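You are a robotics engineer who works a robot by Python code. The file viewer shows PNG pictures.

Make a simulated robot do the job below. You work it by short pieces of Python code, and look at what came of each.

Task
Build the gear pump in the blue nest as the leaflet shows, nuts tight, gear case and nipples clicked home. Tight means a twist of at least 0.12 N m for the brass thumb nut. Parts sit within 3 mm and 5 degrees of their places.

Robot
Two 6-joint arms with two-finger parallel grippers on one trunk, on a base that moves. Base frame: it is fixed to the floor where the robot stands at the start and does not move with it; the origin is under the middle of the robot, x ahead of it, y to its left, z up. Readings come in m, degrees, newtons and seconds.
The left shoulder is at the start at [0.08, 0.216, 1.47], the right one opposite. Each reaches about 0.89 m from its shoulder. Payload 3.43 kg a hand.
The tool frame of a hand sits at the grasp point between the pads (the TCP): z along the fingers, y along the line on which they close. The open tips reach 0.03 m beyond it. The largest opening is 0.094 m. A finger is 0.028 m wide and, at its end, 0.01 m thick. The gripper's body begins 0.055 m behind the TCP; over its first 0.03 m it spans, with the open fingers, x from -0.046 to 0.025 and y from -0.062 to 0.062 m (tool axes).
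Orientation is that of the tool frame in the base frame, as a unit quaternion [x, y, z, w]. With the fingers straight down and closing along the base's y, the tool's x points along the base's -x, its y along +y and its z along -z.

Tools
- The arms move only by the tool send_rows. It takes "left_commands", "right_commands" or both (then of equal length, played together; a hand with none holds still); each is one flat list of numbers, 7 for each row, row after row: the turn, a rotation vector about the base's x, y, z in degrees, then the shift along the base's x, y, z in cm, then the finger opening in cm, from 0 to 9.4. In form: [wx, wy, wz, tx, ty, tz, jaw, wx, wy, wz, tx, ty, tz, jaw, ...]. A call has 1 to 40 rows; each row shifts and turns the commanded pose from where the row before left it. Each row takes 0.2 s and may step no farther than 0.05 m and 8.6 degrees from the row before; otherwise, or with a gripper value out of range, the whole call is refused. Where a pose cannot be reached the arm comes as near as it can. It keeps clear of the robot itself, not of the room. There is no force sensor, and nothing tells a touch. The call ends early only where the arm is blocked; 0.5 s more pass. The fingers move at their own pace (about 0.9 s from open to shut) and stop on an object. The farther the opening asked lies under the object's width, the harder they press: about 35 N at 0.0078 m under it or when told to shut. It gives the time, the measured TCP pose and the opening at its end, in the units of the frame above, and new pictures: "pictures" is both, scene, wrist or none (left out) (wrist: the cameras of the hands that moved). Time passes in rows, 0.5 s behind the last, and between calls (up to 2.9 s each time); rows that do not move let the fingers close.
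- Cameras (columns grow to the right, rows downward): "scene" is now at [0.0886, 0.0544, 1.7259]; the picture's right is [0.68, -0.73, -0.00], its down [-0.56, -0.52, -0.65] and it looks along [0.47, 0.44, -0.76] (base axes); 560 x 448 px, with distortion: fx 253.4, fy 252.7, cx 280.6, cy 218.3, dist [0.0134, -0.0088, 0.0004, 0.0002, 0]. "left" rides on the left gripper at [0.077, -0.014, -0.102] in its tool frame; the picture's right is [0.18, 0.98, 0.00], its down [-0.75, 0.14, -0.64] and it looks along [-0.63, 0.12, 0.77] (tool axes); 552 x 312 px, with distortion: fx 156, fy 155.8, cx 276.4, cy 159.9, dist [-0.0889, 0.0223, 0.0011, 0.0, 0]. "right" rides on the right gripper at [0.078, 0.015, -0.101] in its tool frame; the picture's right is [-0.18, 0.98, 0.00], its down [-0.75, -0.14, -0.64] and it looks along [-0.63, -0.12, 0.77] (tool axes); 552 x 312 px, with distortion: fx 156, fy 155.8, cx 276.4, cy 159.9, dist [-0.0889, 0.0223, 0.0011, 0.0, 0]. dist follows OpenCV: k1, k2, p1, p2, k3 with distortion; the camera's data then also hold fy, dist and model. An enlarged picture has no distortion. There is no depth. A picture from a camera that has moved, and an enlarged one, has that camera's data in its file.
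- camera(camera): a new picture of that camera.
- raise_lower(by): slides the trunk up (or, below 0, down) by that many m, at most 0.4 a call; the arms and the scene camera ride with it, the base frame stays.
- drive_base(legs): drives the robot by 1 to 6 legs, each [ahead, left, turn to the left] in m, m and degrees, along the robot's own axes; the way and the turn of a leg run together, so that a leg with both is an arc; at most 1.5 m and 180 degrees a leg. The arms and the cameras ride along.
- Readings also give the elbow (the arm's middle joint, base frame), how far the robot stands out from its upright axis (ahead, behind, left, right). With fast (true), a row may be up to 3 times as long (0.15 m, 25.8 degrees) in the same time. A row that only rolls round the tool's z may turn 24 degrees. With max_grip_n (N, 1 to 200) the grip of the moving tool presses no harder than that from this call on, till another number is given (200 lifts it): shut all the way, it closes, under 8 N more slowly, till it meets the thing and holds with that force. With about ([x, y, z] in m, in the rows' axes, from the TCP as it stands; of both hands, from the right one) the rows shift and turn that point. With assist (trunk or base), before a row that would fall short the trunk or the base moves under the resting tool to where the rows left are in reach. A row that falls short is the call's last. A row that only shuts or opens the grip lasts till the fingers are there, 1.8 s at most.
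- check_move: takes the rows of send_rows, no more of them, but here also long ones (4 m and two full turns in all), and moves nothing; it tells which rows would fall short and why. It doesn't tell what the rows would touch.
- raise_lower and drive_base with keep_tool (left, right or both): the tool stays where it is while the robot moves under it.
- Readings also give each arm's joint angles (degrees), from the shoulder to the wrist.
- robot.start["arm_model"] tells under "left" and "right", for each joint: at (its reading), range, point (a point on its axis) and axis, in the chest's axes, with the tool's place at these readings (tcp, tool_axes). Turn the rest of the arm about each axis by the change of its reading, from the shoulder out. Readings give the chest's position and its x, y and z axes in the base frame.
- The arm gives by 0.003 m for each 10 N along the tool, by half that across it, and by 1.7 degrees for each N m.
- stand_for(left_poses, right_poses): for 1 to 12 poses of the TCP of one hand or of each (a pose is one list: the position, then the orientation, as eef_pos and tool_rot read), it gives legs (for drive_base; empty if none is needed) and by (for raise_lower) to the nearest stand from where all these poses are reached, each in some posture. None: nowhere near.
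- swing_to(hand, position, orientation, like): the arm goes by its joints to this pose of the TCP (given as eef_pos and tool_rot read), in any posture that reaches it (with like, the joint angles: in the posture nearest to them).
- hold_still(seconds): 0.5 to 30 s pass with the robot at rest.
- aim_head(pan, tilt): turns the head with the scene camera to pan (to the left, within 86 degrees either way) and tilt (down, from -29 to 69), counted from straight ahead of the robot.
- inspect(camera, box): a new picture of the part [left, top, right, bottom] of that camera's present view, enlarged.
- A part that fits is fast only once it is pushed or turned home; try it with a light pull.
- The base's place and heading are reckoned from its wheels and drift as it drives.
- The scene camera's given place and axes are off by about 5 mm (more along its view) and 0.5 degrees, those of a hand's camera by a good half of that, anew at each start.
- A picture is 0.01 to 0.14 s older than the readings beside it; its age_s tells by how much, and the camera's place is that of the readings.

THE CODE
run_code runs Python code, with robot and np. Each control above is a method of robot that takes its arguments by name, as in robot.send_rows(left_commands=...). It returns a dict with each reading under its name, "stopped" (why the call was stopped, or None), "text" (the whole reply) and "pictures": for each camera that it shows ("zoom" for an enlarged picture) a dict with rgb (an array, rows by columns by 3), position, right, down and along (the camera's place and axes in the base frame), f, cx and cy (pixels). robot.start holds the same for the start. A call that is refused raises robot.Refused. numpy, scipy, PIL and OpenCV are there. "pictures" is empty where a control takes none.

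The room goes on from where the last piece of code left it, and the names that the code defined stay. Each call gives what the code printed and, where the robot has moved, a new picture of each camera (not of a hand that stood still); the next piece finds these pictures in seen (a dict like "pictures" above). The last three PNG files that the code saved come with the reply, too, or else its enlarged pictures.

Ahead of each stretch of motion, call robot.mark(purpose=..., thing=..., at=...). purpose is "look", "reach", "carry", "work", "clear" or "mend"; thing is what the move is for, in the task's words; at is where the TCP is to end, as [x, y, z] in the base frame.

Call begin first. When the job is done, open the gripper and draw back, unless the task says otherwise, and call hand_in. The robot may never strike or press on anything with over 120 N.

Request:
begin()

```text
The code runs in /workdir/runs/start0.
time_s: 0.0
left_eef_pos: [0.3333, 0.3555, 0.9994]
left_tool_rot: [0.0, 1.0, 0.0, 0.001]
left_gripper_width: 0.0939
left_joint angles: [28.9, -8.1, 0.0, 122.8, 0.0, -114.7, -28.9]
left_elbow: [0.0652, 0.2067, 1.1062]
right_eef_pos: [0.525, 0.0803, 0.9997]
right_tool_rot: [0.0, 1.0, 0.001, 0.0]
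right_gripper_width: 0.0942
right_joint angles: [-33.6, 30.5, 0.0, 71.2, 0.0, -101.7, 33.6]
right_elbow: [0.2594, -0.0966, 1.1768]
trunk travel left (down, up): [-0.802, 0.038]
robot x, y, heading: [0.0003, 0.0001, -0.2]
stands out: [0.578, 0.332, 0.418, 0.312]
chest position: [0.0004, 0.0007, 1.4704]
chest axes: [[1.0, 0.0, -0.0002], [0.0, 1.0, -0.0001], [0.0002, 0.0001, 1.0]]
head pan, tilt: [43.0, 49.7]
at 0 s; pictures: scene, right, left
```

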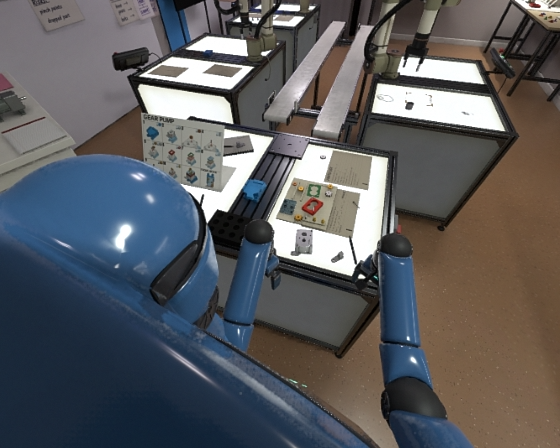

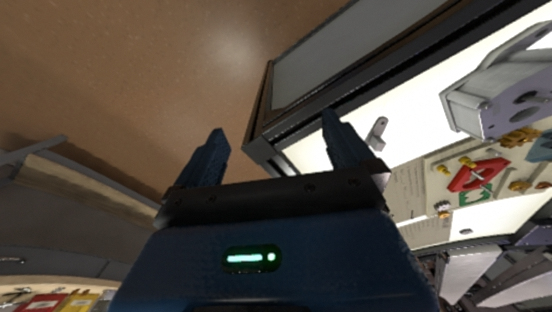

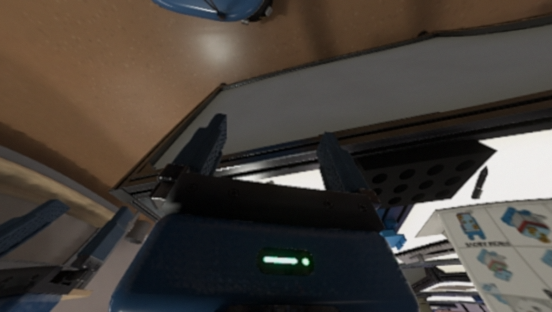

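```python
from PIL import Image
import json
print(robot.start.keys())
print(json.dumps(robot.start['arm_model'],default=str))
def zoom(cam,box,name=None):
    r=robot.inspect(camera=cam,box=box)
    p=r['pictures']['zoom']
    if name: Image.fromarray(p['rgb']).save(name)
    return p
z1=zoom('scene',[135,105,235,200],'a.png')
z2=zoom('scene',[265,165,365,265],'b.png')
z3=zoom('scene',[200,130,400,290],'c.png')
print({k:(v if k!='rgb' else v.shape) for k,v in z1.items()})
print({k:(v if k!='rgb' else v.shape) for k,v in robot.start['pictures']['scene'].items()})
```

```text
dict_keys(['stopped', 'text', 'time_s', 'left_eef_pos', 'left_tool_rot', 'left_gripper_width', 'left_joint angles', 'left_elbow', 'right_eef_pos', 'right_tool_rot', 'right_gripper_width', 'right_joint angles', 'right_elbow', 'trunk travel left (down, up)', 'robot x, y, heading', 'stands out', 'chest position', 'chest axes', 'head pan, tilt', 'pictures', 'arm_model'])
{"left": {"at": [28.9, -8.13, 0.0, 122.79, 0.01, -114.65, -28.89], "range": [[-107.0, 107.0], [-66.0, 124.0], [0.0, 0.0], [2.0, 147.0], [-164.0, 164.0], [-115.0, 115.0], [-172.0, 172.0]], "point": [[0.0797, 0.2155, 0.1021], [0.0797, 0.2155, 0.0002], [0.0663, 0.2081, -0.1074], [0.067, 0.2085, -0.3638], [0.1614, 0.2606, -0.355], [0.3332, 0.3554, -0.2649], [0.3332, 0.3554, -0.3349]], "axis": [[-0.0002, -0.0001, 1.0], [0.4833, -0.8755, 0.0], [0.0, 0.0, 0.0], [0.4833, -0.8755, 0.0], [-0.7955, -0.4392, -0.4174], [0.4832, -0.8755, 0.0001], [-0.0003, 0.0, 1.0]], "slides": [false, false, false, false, false, false, false], "tcp": [0.3332, 0.3554, -0.4699], "tool_axes": [[-1.0, -0.0002, -0.0003], [-0.0002, 1.0, 0.0], [0.0003, 0.0, -1.0]]}, "right": {"at": [-33.56, 30.5, 0.0, 71.23, 0.0, -101.72, 33.56], "range": [[-107.0, 107.0], [-66.0, 124.0], [0.0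, 0.0], [2.0, 147.0], [-164.0, 164.0], [-115.0, 115.0], [-172.0, 172.0]], "point": [[0.0797, -0.2158, 0.1021], [0.0797, -0.2158, 0.0002], [0.1257, -0.1852, -0.0935], [0.2596, -0.0964, -0.2933], [0.3488, -0.0372, -0.3088], [0.525, 0.0796, -0.2649], [0.525, 0.0796, -0.3349]], "axis": [[0.0002, 0.0001, -1.0], [0.5529, -0.8333, 0.0], [0.0, 0.0, 0.0], [0.5529, -0.8333, 0.0], [0.8158, 0.5413, 0.2035], [0.5529, -0.8333, 0.0001], [0.0003, 0.0001, -1.0]], "slides": [false, false, false, false, false, false, false], "tcp": [0.525, 0.0797, -0.4699], "tool_axes": [[-1.0, 0.0, -0.0003], [0.0, 1.0, 0.0001], [0.0003, 0.0001, -1.0]]}}
{'position': array([0.0886, 0.0544, 1.7259]), 'right': array([ 6.816e-01, -7.317e-01, -1.000e-04]), 'down': array([-0.5581, -0.5199, -0.6467]), 'along': array([ 0.4732,  0.4409, -0.7627]), 'f': 1187.5, 'cx': 726.5, 'cy': 531.3, 'age_s': 0.027, 'rgb': (445, 560, 3)}
{'position': array([0.0886, 0.0544, 1.7259]), 'right': array([ 6.816e-01, -7.317e-01, -1.000e-04]), 'down': array([-0.5581, -0.5199, -0.6467]), 'along': array([ 0.4732,  0.4409, -0.7627]), 'f': 253.4, 'cx': 280.6, 'cy': 218.3, 'fy': 252.7, 'dist': array([ 0.0134, -0.0088,  0.0004,  0.0002,  0.    ]), 'model': 'radial', 'age_s': 0.027, 'rgb': (448, 560, 3)}
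at 0 s; pictures: a.png, b.png, c.png
```

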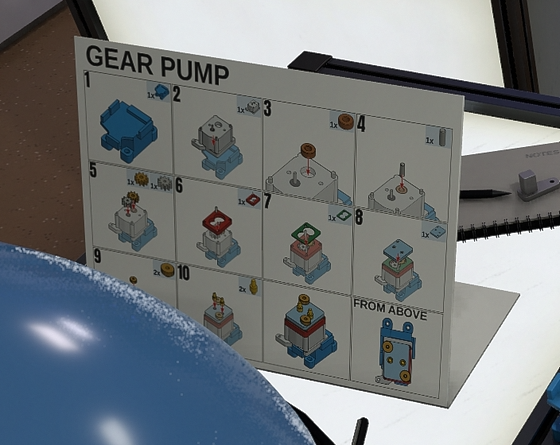

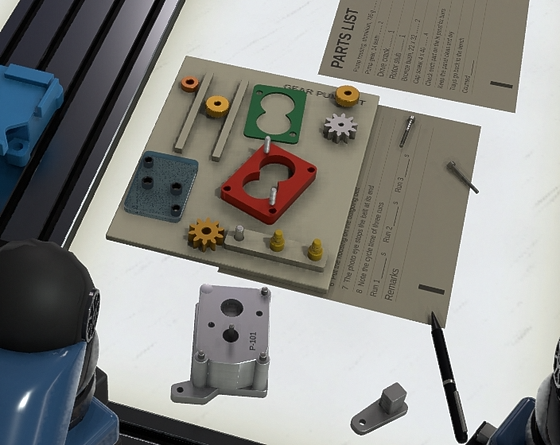

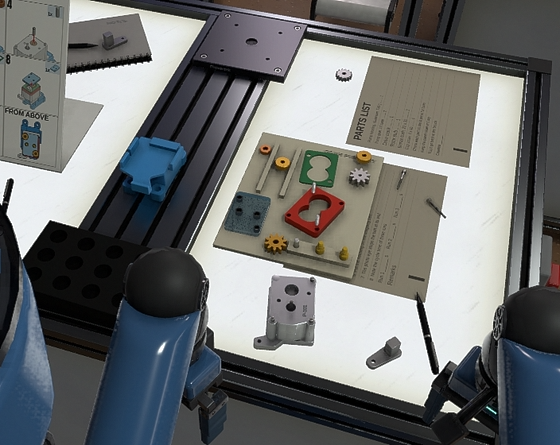

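```python
def zs(cam,box,name,scale=2):
    p=zoom(cam,box)
    im=Image.fromarray(p['rgb']); im=im.resize((im.width*scale,im.height*scale),Image.LANCZOS); im.save(name)
    return p
zs('scene',[140,115,190,160],'a.png')
zs('scene',[180,120,230,165],'b.png')
zs('scene',[175,150,230,195],'c.png')
```

```text
at 0 s; pictures: a.png, b.png, c.png
```

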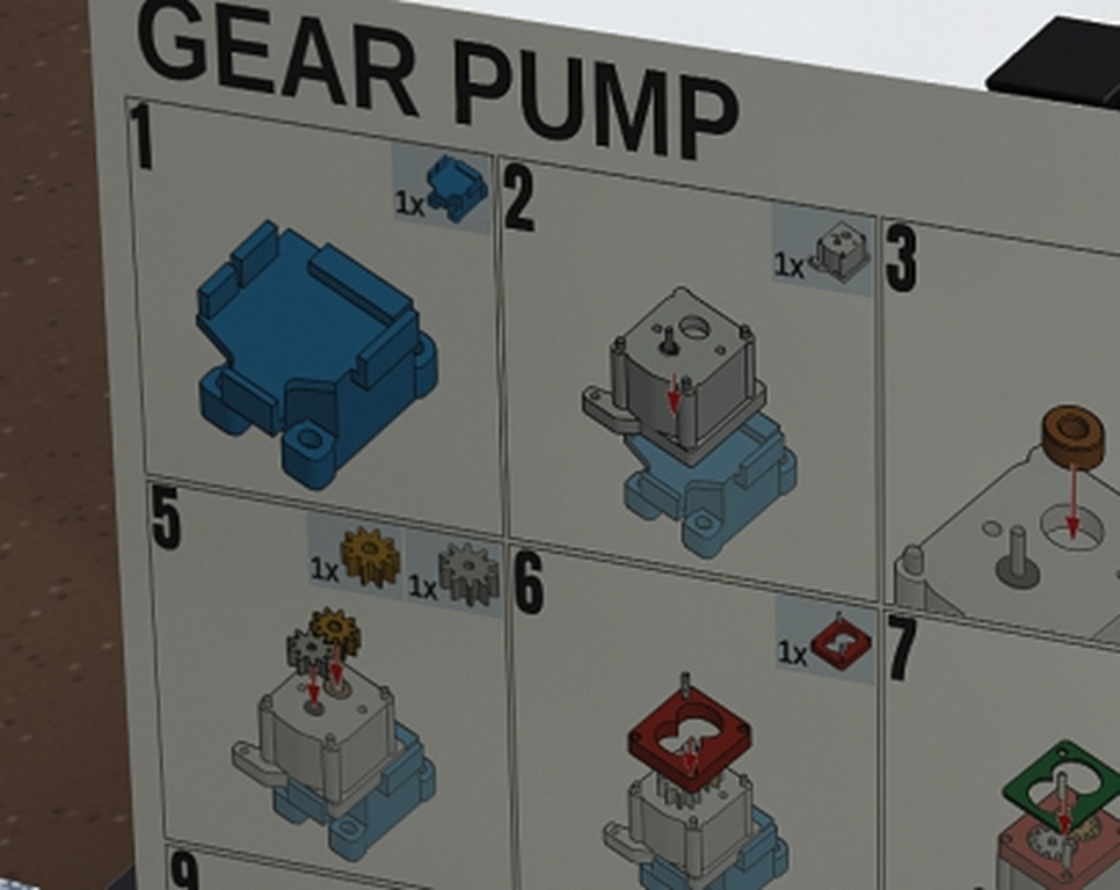

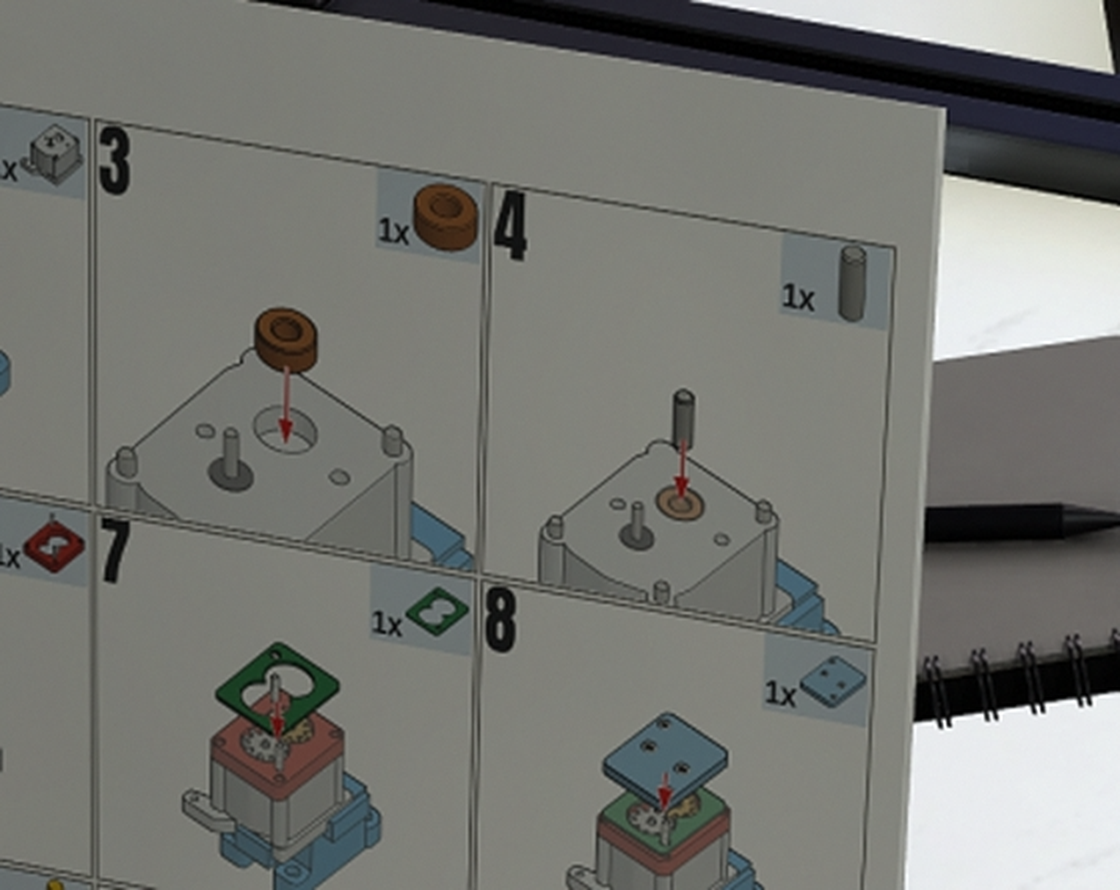

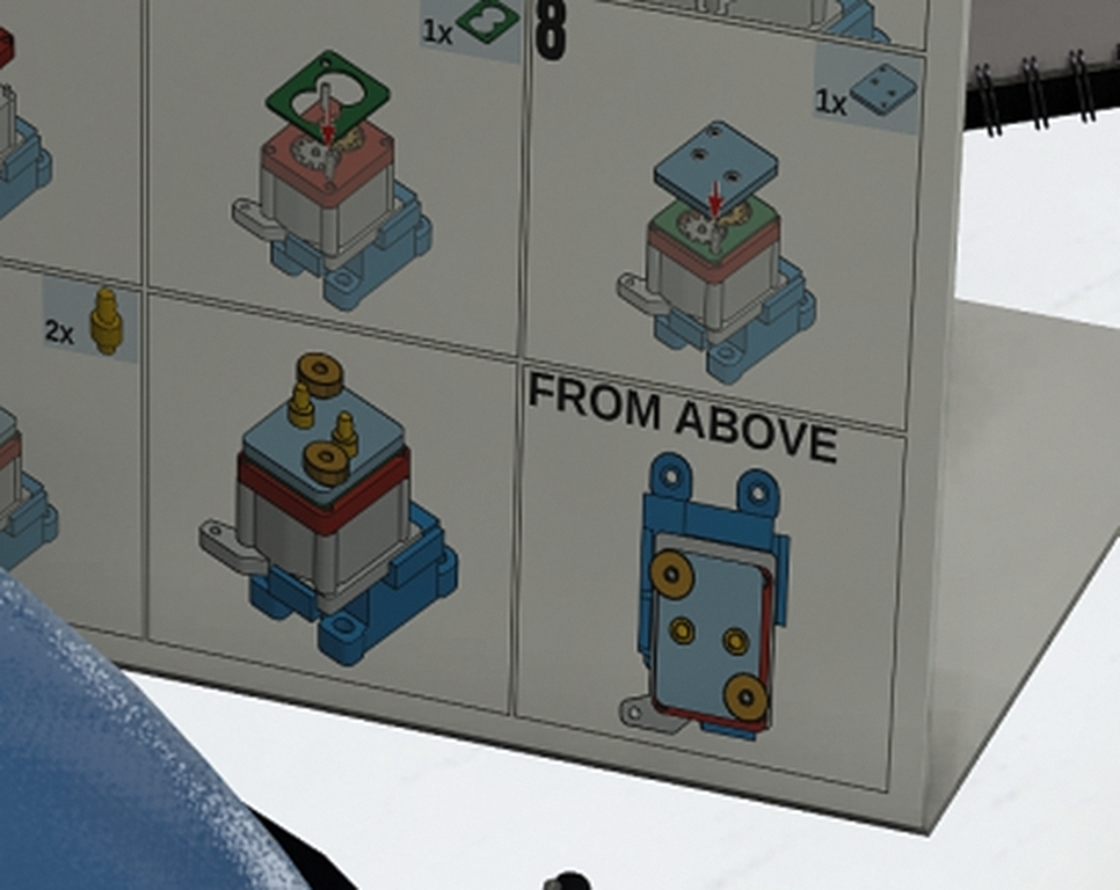

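```python
zs('scene',[280,175,340,230],'a.png')
zs('scene',[285,218,330,260],'b.png')
zs('scene',[232,170,277,210],'c.png')
```

```text
at 0 s; pictures: a.png, b.png, c.png
```

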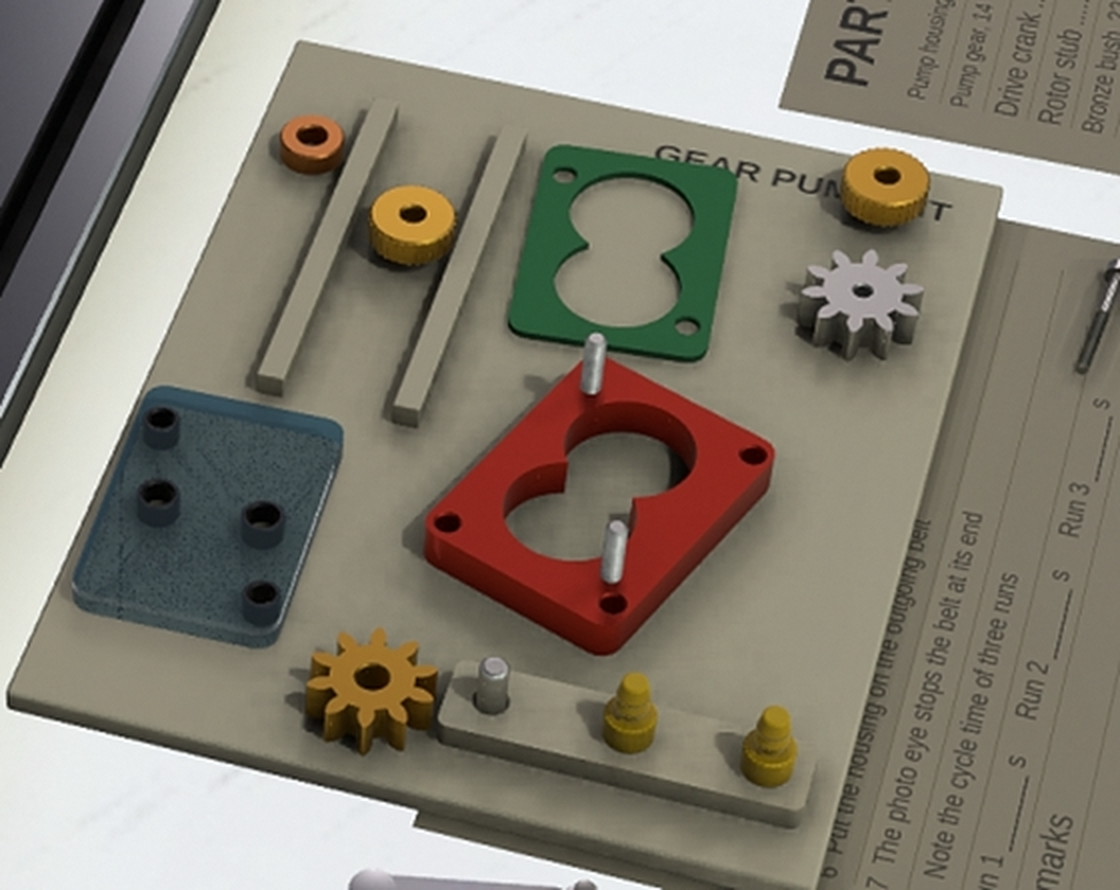

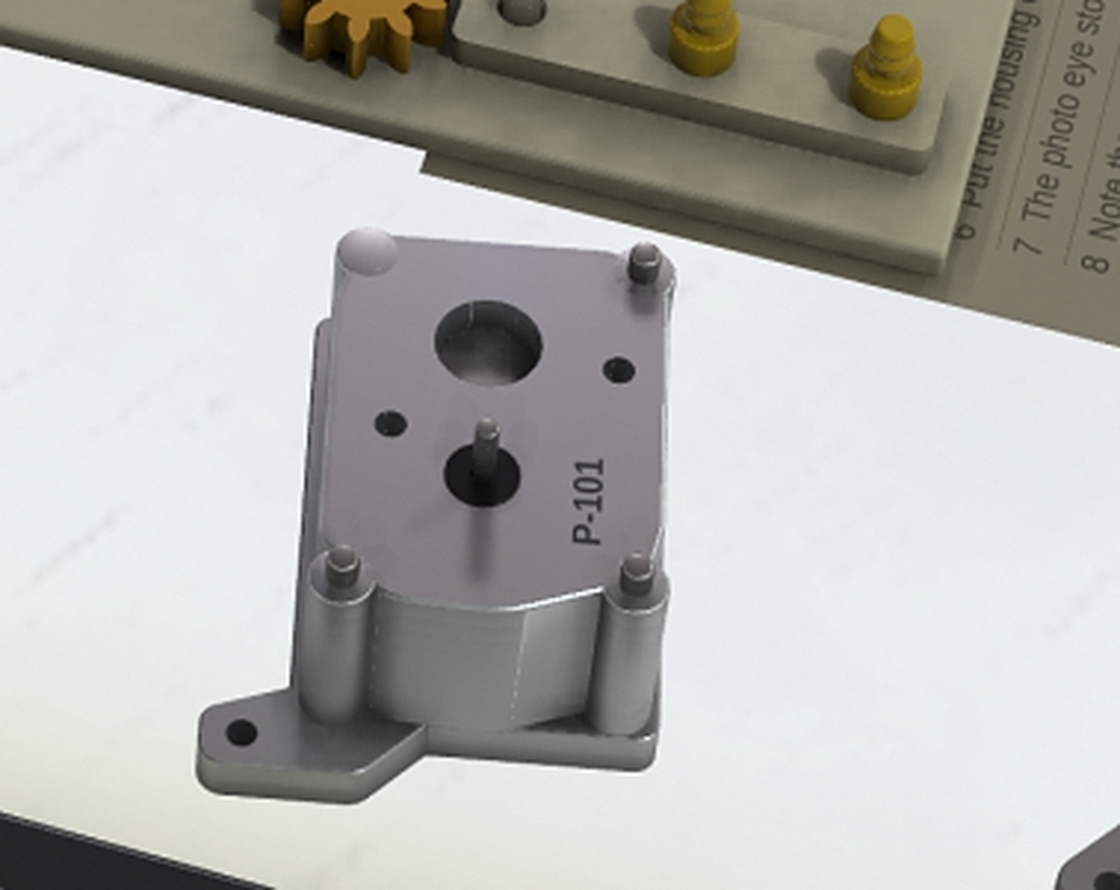

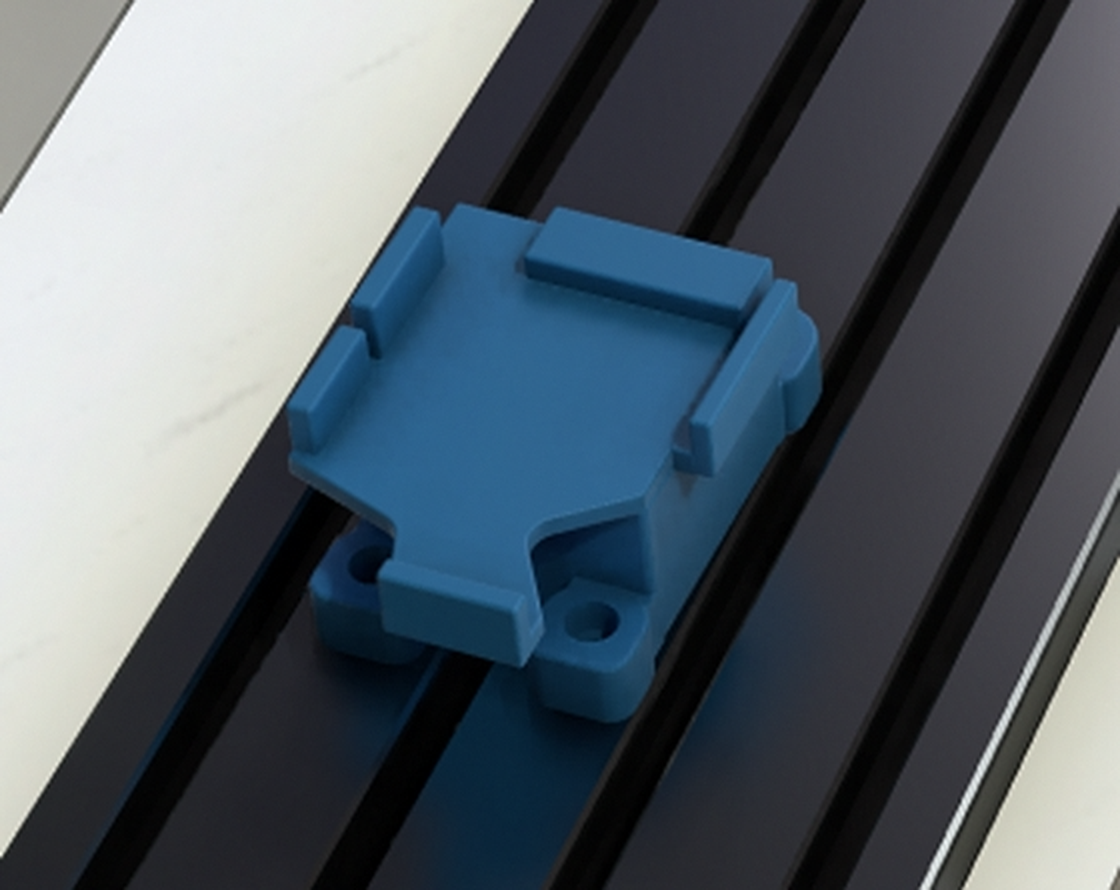

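```python
zs('scene',[320,148,375,195],'a.png')
zs('scene',[140,145,195,190],'b.png')
zs('scene',[310,185,370,240],'c.png')
```

```text
at 0 s; pictures: a.png, b.png, c.png
```

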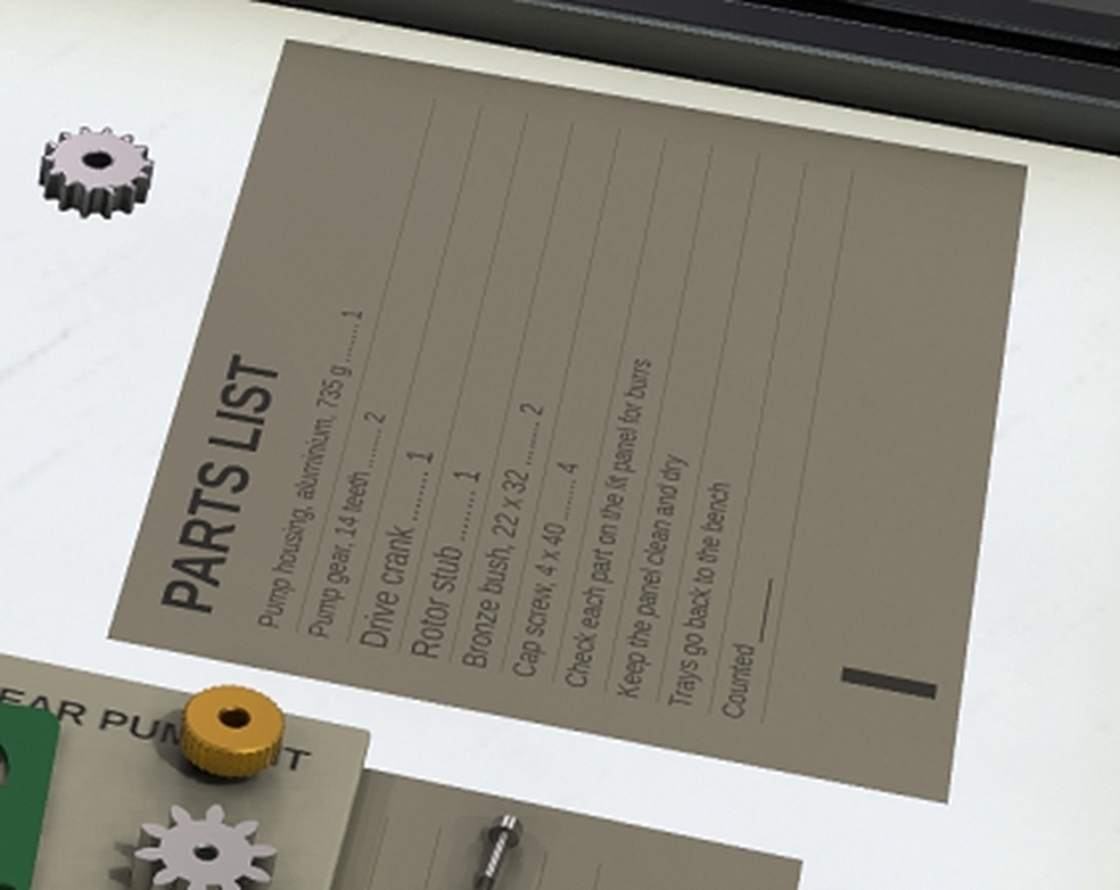

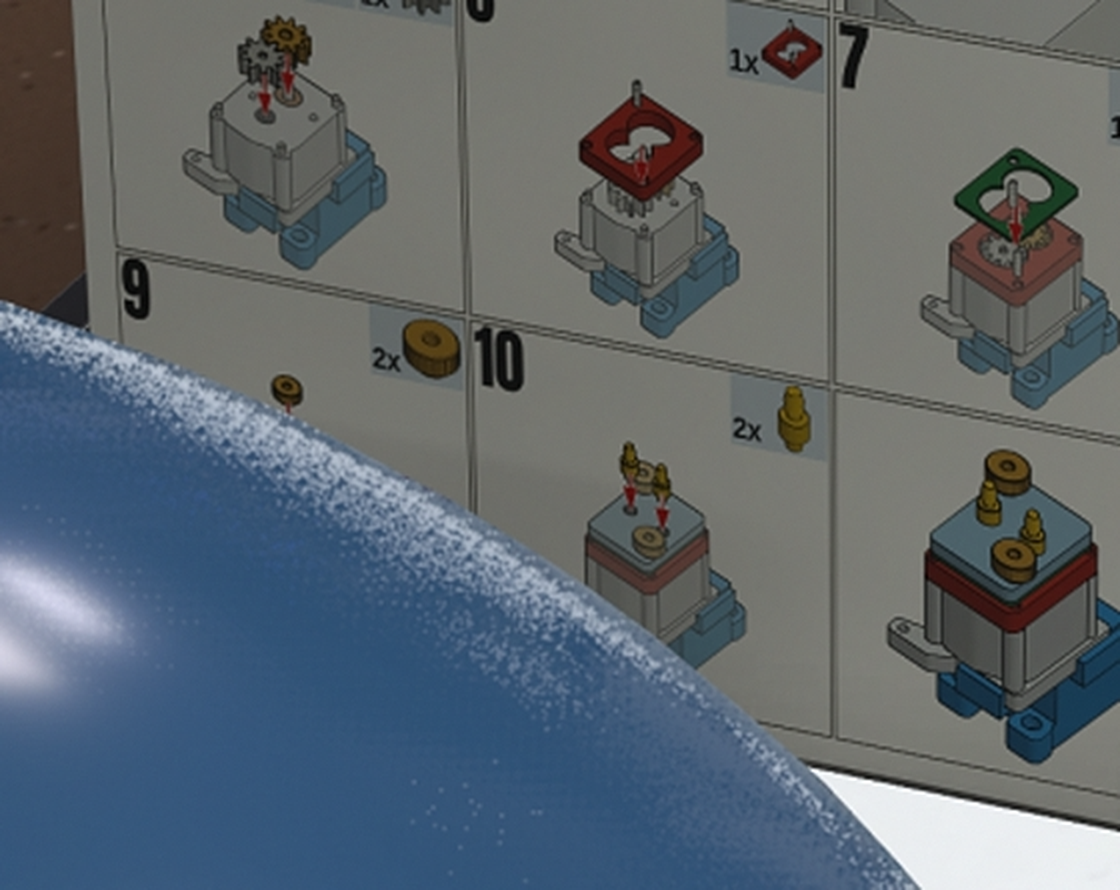

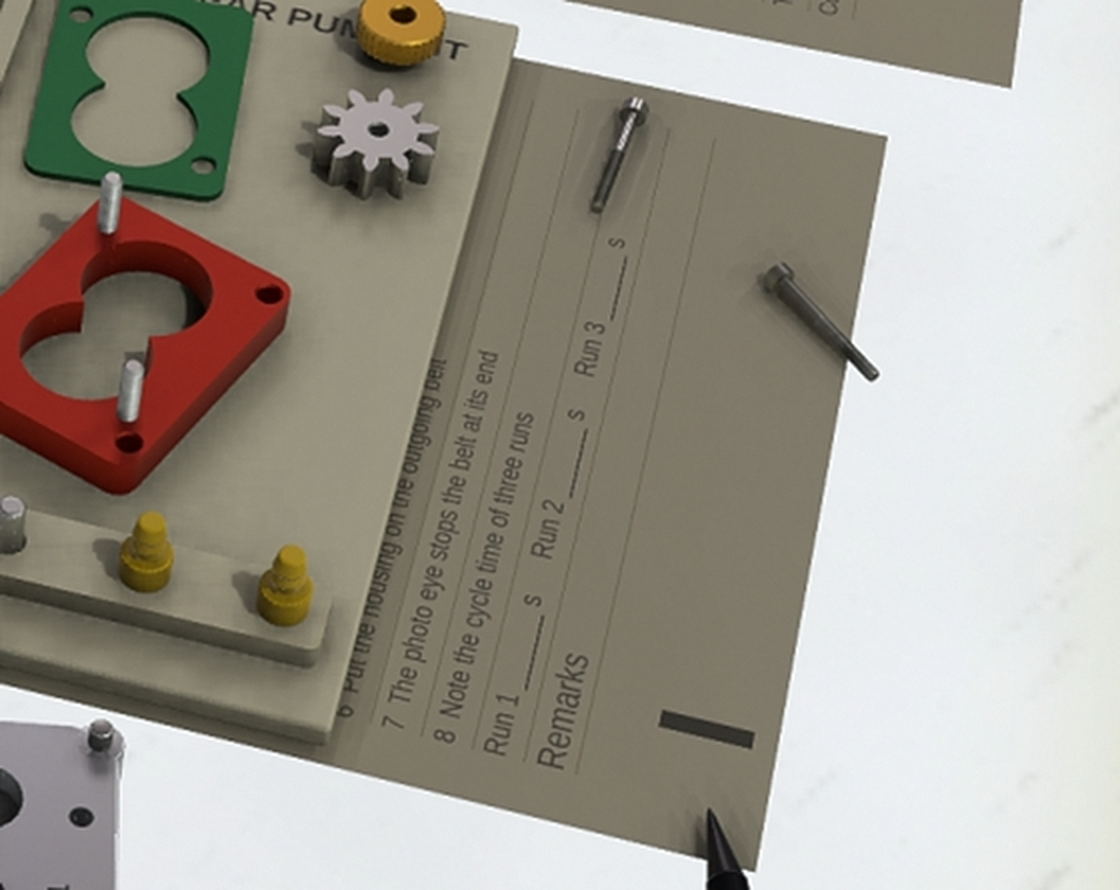

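```python
import cv2
from scipy.spatial.transform import Rotation as Rot
from scipy.optimize import least_squares
np.set_printoptions(precision=4,suppress=True,linewidth=150)
def Rc(p):
    R=np.array([p['right'],p['down'],p['along']],float).T
    U,S,Vt=np.linalg.svd(R); return U@Vt
def Kd(p):
    K=np.array([[p['f'],0,p['cx']],[0,p.get('fy',p['f']),p['cy']],[0,0,1.]]); d=np.array(p.get('dist',np.zeros(5)),float)
    return K,d
def ray(p,u,v):
    K,d=Kd(p)
    x=cv2.undistortPointsIter(np.array([[[u,v]]],float),K,d,None,None,(cv2.TERM_CRITERIA_COUNT|cv2.TERM_CRITERIA_EPS,100,1e-10))[0,0]
    r=Rc(p)@np.array([x[0],x[1],1.]); return np.array(p['position'],float),r/np.linalg.norm(r)
def onz(p,u,v,z):
    o,r=ray(p,u,v); return o+r*(z-o[2])/r[2]
def proj(p,X):
    X=np.atleast_2d(np.array(X,float)); K,d=Kd(p)
    Xc=(X-np.array(p['position']))@Rc(p)
    x=Xc[:,0]/Xc[:,2]; y=Xc[:,1]/Xc[:,2]; r2=x*x+y*y
    k=1+d[0]*r2+d[1]*r2**2+d[4]*r2**3
    xd=x*k+2*d[2]*x*y+d[3]*(r2+2*x*x); yd=y*k+d[2]*(r2+2*y*y)+2*d[3]*x*y
    return np.stack([K[0,0]*xd+K[0,2],K[1,1]*yd+K[1,2]],1)
def tri(obs):
    A=np.zeros((3,3));b=np.zeros(3);rs=[]
    for p,u,v in obs:
        o,r=ray(p,u,v); M=np.eye(3)-np.outer(r,r); A+=M;b+=M@o; rs.append((o,M))
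    X=np.linalg.solve(A,b); return X,[float(np.linalg.norm(M@(X-o))) for o,M in rs]
zr1=zs('right',[420,20,552,160],'a.png')
zr2=zs('right',[410,120,552,230],'b.png')
zl1=zs('left',[340,110,552,312],'c.png')
```

```text
at 0 s; pictures: a.png, b.png, c.png
```

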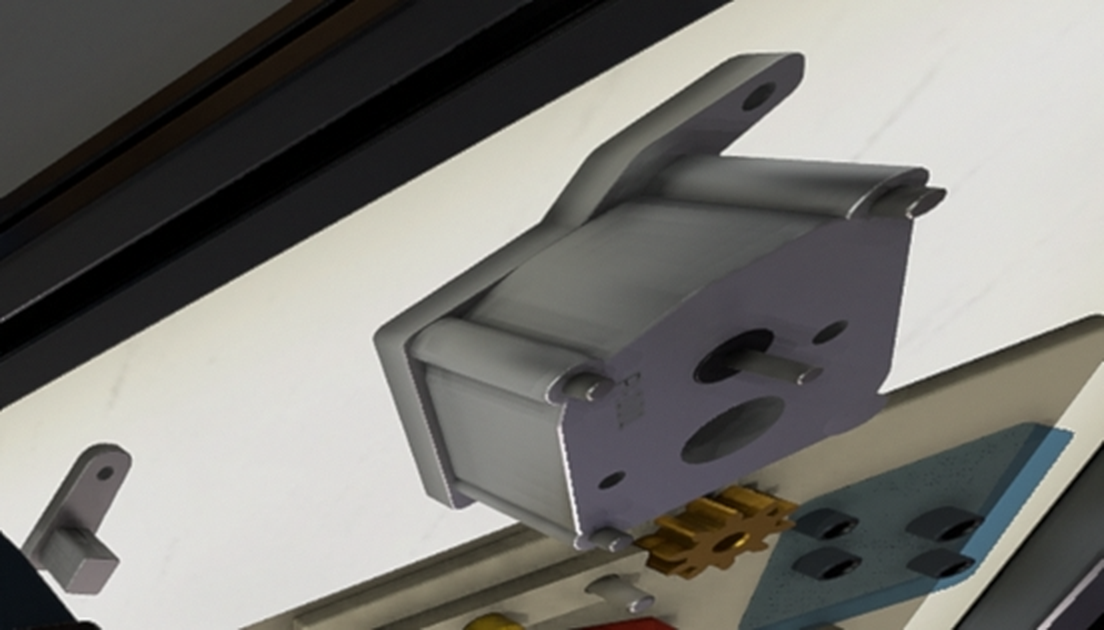

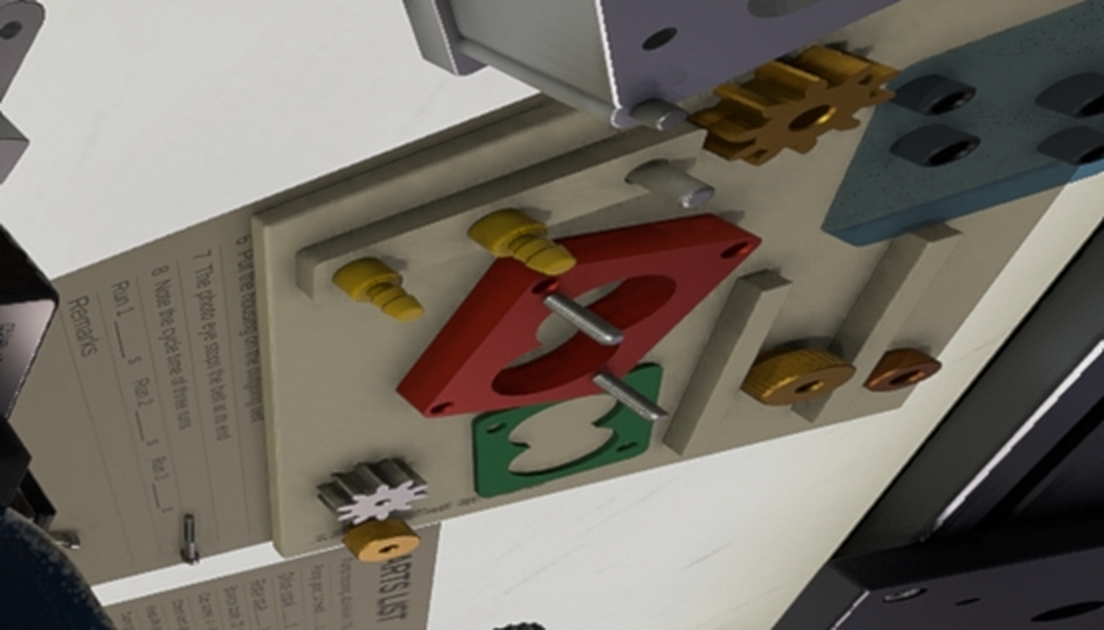

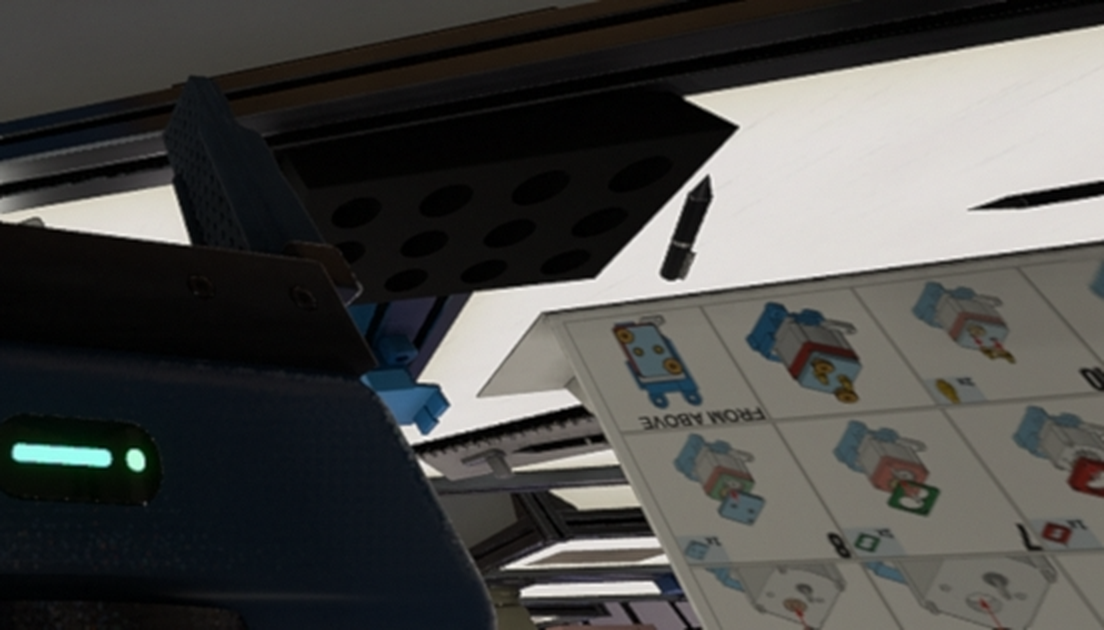

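```python
sT=zs('scene',[280,175,340,230],'a.png')
sH=zs('scene',[285,218,330,260],'b.png')
sN=zs('scene',[232,170,277,210],'c.png')
def h(p,u,v,s=2): return (p,(u+.5)/s-.5,(v+.5)/s-.5)
pts={'lughole':[h(sH,241,733),h(zr1,759,97)],
'holeL':[h(sH,390,424),h(zr1,831,332)],
'holeR':[h(sH,618,370),h(zr1,611,480)],
'bore':[h(sH,489,343),h(zr1,733,429)],
'stubbase':[h(sH,482,475),h(zr1,734,356)],
'stubtop':[h(sH,487,427),h(zr1,811,376)],
'pinNL':[h(sH,343,556),h(zr1,932,199)],
'pinNR':[h(sH,637,562),h(zr1,600,389)],
'pinFR':[h(sH,646,252),h(zr1,621,544)],
'brassgear':[h(sT,372,677),h(zr2,812,118)],
'steelgear':[h(sT,863,291),h(zr2,383,502)],
'nut1':[h(sT,413,213),h(zr2,810,386)],
'nut2':[h(sT,886,175),h(zr2,389,549)],
'bush':[h(sT,312,135),h(zr2,909,376)],
'shaft':[h(sT,493,666),h(zr2,700,197)],
'redhNL':[h(sT,447,522),h(zr2,737,249)],
'redhNR':[h(sT,612,602),h(zr2,546,287)],
'redhFR':[h(sT,753,456),h(zr2,441,408)],
'studN':[h(sT,617,526),h(zr2,616,339)],
'studF':[h(sT,596,339),h(zr2,661,416)],
'gaskFL':[h(sT,564,176),h(zr2,626,446)],
'gaskNR':[h(sT,687,326),h(zr2,496,429)],
'nip1':[h(sT,634,681),h(zr2,565,262)],
'nip2':[h(sT,774,714),h(zr2,414,314)],
'trayFR':[h(sT,1002,187),h(zr2,279,556)],
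}
for k,o in pts.items():
    X,e=tri(o); print(k,X,np.round(e,4))
```

```text
lughole [0.5076 0.3854 0.8819] [0.0066 0.0066]
holeL [0.5584 0.396  0.9203] [0.0054 0.0054]
holeR [0.5998 0.3751 0.9169] [0.0048 0.0048]
bore [0.5862 0.3955 0.9191] [0.0053 0.0053]
stubbase [0.5613 0.3764 0.92  ] [0.0055 0.0055]
stubtop [0.5616 0.3768 0.9349] [0.0052 0.0052]
pinNL [0.5249 0.3793 0.928 ] [0.0064 0.0064]
pinNR [0.5633 0.3426 0.9232] [0.0058 0.0058]
pinFR [0.6219 0.3866 0.9227] [0.0043 0.0043]
brassgear [0.6635 0.4888 0.8861] [0.0045 0.0045]
steelgear [0.8846 0.4837 0.8808] [0.0014 0.0014]
nut1 [0.8122 0.5986 0.8867] [0.0032 0.0032]
nut2 [0.929  0.5071 0.8829] [0.0008 0.0008]
bush [0.8224 0.6473 0.8809] [0.0035 0.0035]
shaft [0.6831 0.4636 0.8945] [0.0042 0.0042]
redhNL [0.7226 0.5114 0.8852] [0.0039 0.0039]
redhNR [0.7328 0.4603 0.8832] [0.0032 0.0032]
redhFR [0.8066 0.4663 0.8818] [0.002 0.002]
studN [0.7394 0.4665 0.9043] [0.0033 0.0033]
studF [0.7929 0.5158 0.9042] [0.0029 0.0029]
gaskFL [0.87   0.5847 0.8725] [0.0022 0.0022]
gaskNR [0.8448 0.5176 0.8718] [0.0019 0.0019]
nip1 [0.7003 0.4304 0.9003] [0.0043 0.0043]
nip2 [0.7195 0.3974 0.8984] [0.003 0.003]
trayFR [0.9698 0.4882 0.8627] [0.0002 0.0002]
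at 0 s; pictures: a.png, b.png, c.png
```

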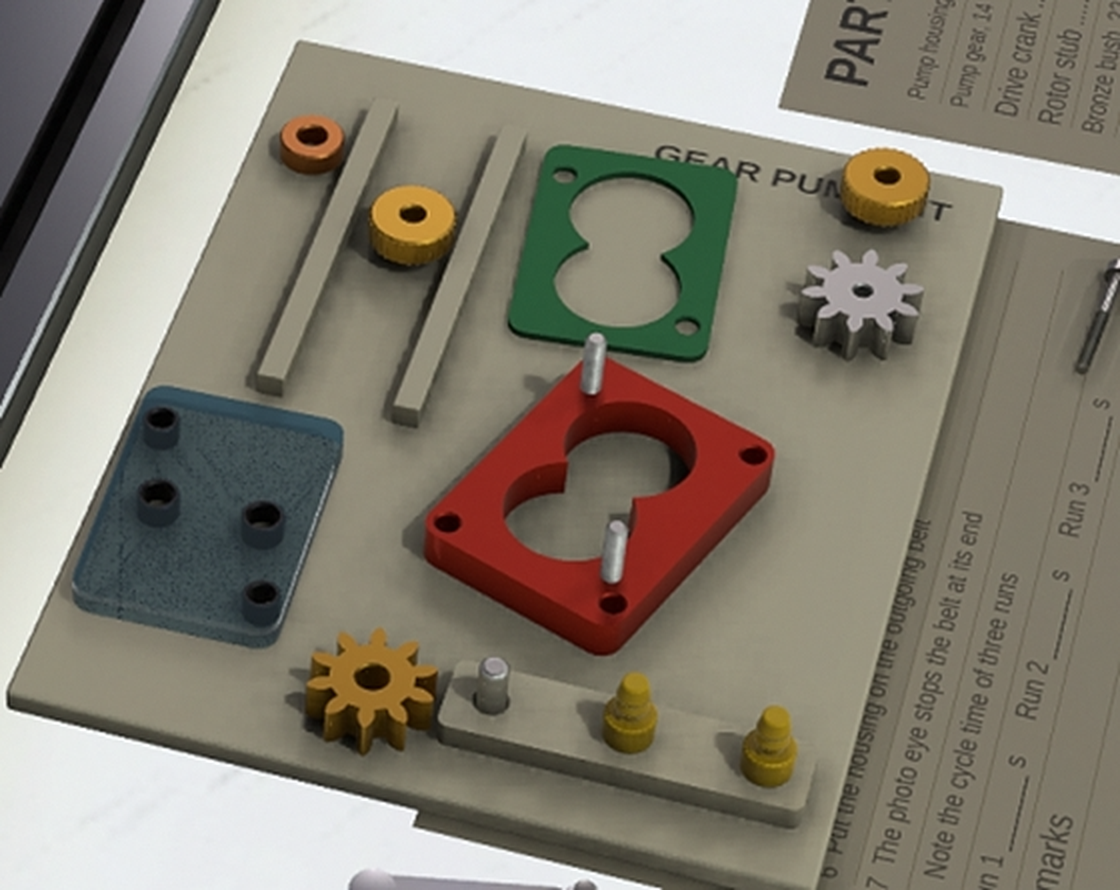

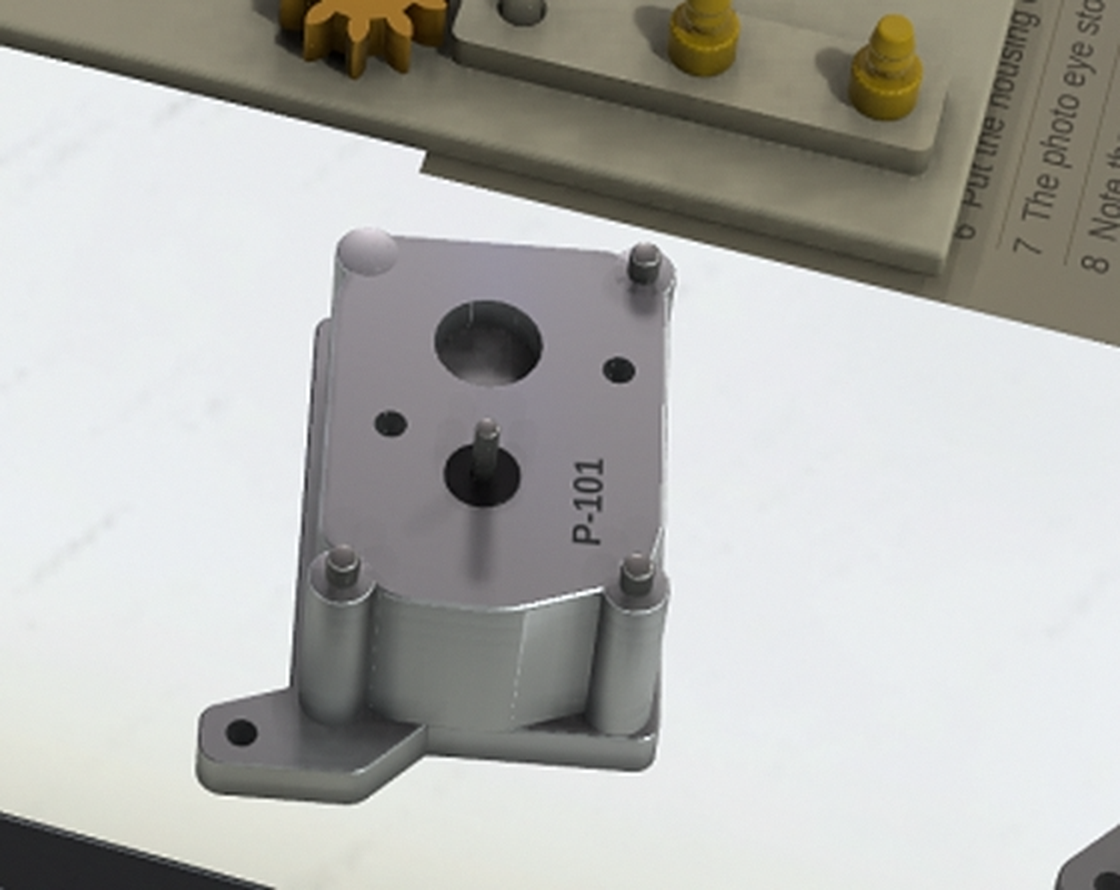

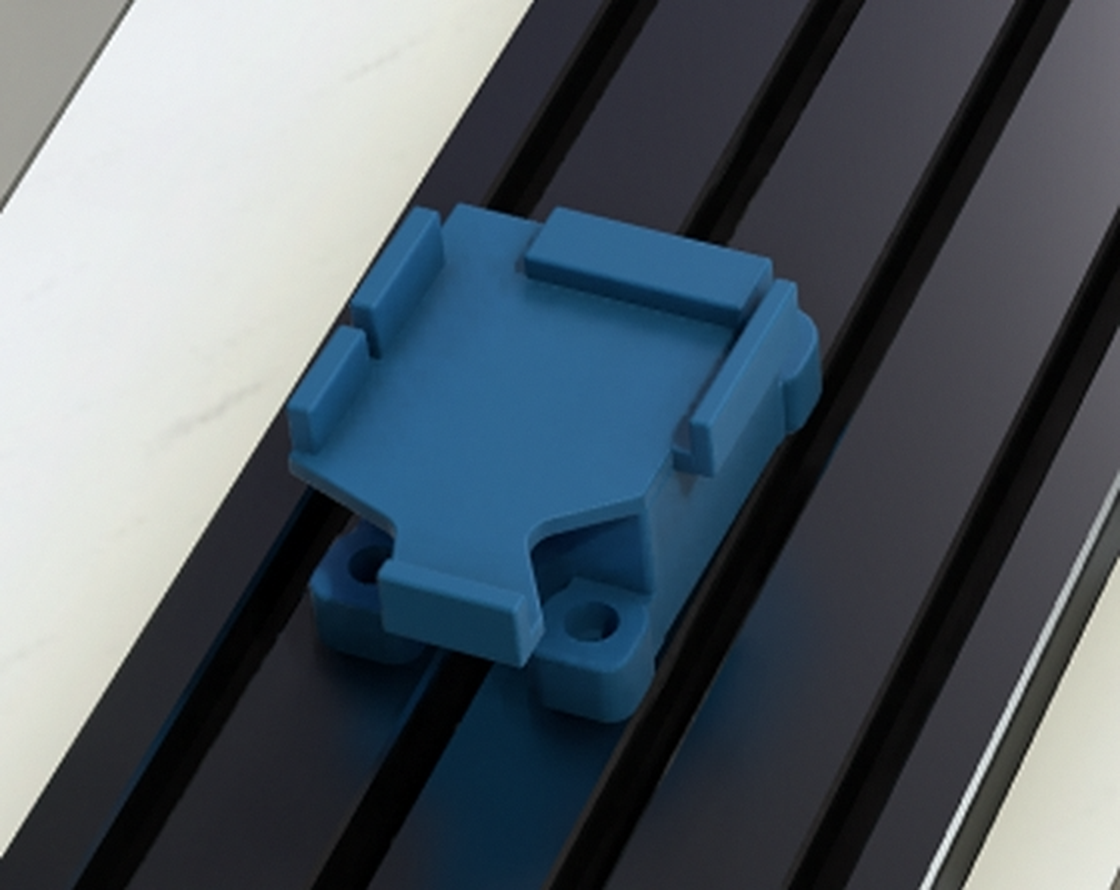

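```python
def ortho(p,z,c,half,res,yaw=0):
    # image up = +x(rot), image left=+y(rot)
    n=int(2*half[0]/res); m=int(2*half[1]/res)
    a=half[0]-(np.arange(n)+.5)*res; b=half[1]-(np.arange(m)+.5)*res
    A,B=np.meshgrid(a,b,indexing='ij'); cy,sy=np.cos(np.radians(yaw)),np.sin(np.radians(yaw))
    X=np.stack([c[0]+cy*A-sy*B,c[1]+sy*A+cy*B,np.full_like(A,z)],-1).reshape(-1,3)
    uv=proj(p,X).reshape(n,m,2).astype(np.float32)
    return cv2.remap(np.ascontiguousarray(p['rgb']),uv[...,0],uv[...,1],cv2.INTER_CUBIC)
sw=zoom('scene',[130,100,420,320])
im=ortho(sw,0.866,[0.7,0.6],[0.7,0.7],0.00125).copy()
for x in np.arange(0,1.41,.1):
    v=int((1.4-x)/0.00125); cv2.line(im,(0,v),(1120,v),(255,0,0),1); cv2.putText(im,'%.1f'%x,(2,v-2),0,.5,(255,255,0),1)
for y in np.arange(-.1,1.31,.1):
    u=int((1.3-y)/0.00125); cv2.line(im,(u,0),(u,1120),(255,0,0),1); cv2.putText(im,'%.1f'%y,(u+2,14),0,.5,(255,255,0),1)
Image.fromarray(im).save('a.png')
for uv in [(8,695),(299,41),(1002,187)]:
    print(onz(*h(sT,*uv),0.87))
print(onz(*h(sH,940,262),0.87))
for uv in [(0,848),(532,0),(940,889),(1120,520)]: print(onz(*h(sN,*uv),0.866))
print(onz(*h(sN,540,400),0.90))
```

```text
[0.6069 0.5663 0.87  ]
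[0.867  0.6868 0.87  ]
[0.9626 0.4845 0.87  ]
[0.7006 0.3636 0.87  ]
[0.5061 0.7666 0.866 ]
[0.7697 0.8875 0.866 ]
[0.6308 0.6159 0.866 ]
[0.7356 0.6631 0.866 ]
[0.6522 0.7551 0.9   ]
at 0 s; pictures: a.png
```

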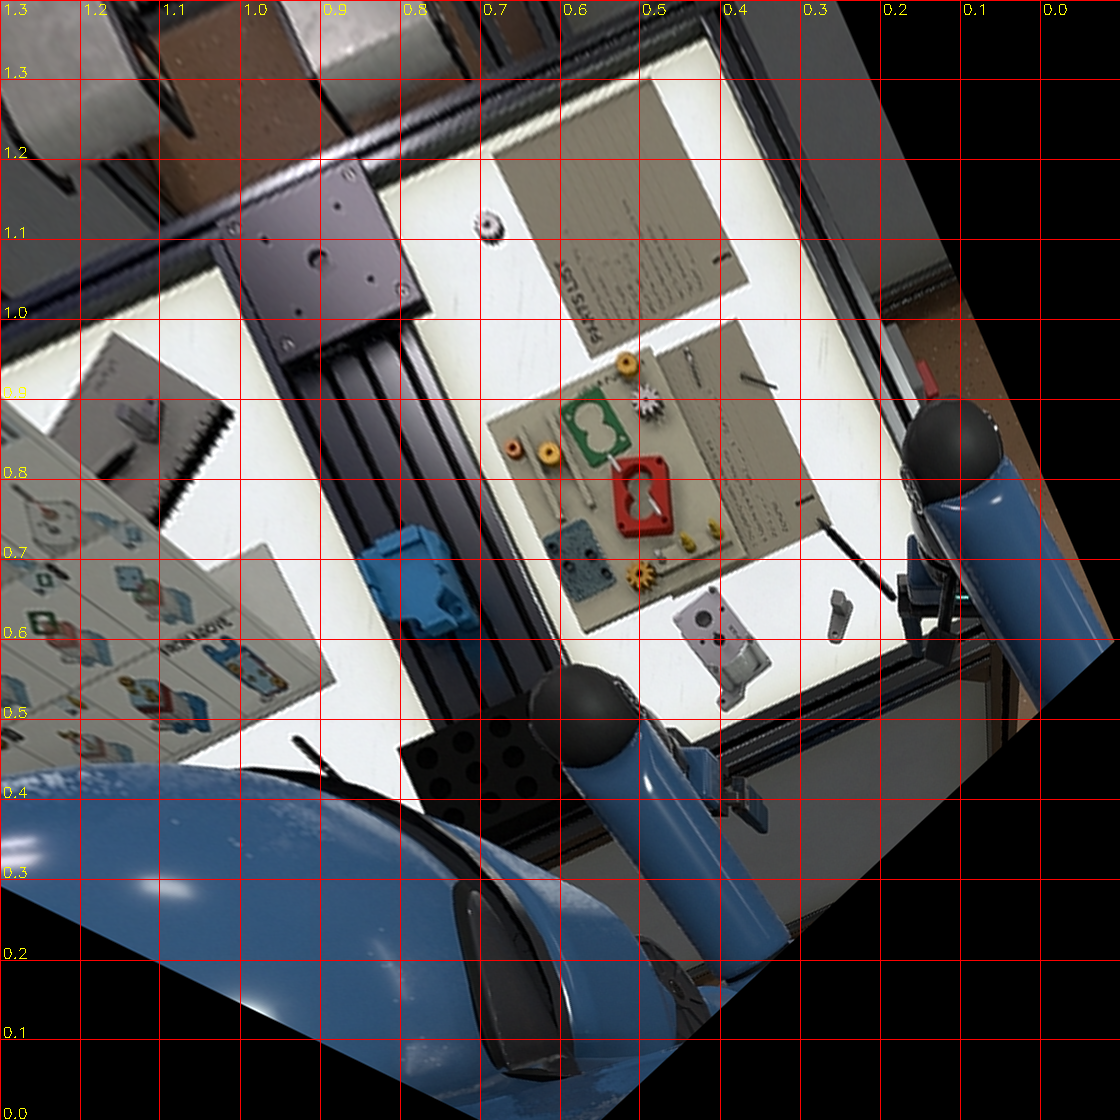

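```python
zb=zs('left',[100,0,330,120],'a.png')
zc=zs('scene',[190,220,420,400],'b.png')
zd=zs('right',[160,80,400,230],'c.png')
print(robot.start['text'])
```

```text
time_s: 0.0
left_eef_pos: [0.3333, 0.3555, 0.9994]
left_tool_rot: [0.0, 1.0, 0.0, 0.001]
left_gripper_width: 0.0939
left_joint angles: [28.9, -8.1, 0.0, 122.8, 0.0, -114.7, -28.9]
left_elbow: [0.0652, 0.2067, 1.1062]
right_eef_pos: [0.525, 0.0803, 0.9997]
right_tool_rot: [0.0, 1.0, 0.001, 0.0]
right_gripper_width: 0.0942
right_joint angles: [-33.6, 30.5, 0.0, 71.2, 0.0, -101.7, 33.6]
right_elbow: [0.2594, -0.0966, 1.1768]
trunk travel left (down, up): [-0.802, 0.038]
robot x, y, heading: [0.0003, 0.0001, -0.2]
stands out: [0.578, 0.332, 0.418, 0.312]
chest position: [0.0004, 0.0007, 1.4704]
chest axes: [[1.0, 0.0, -0.0002], [0.0, 1.0, -0.0001], [0.0002, 0.0001, 1.0]]
head pan, tilt: [43.0, 49.7]
at 0 s; pictures: a.png, b.png, c.png
```

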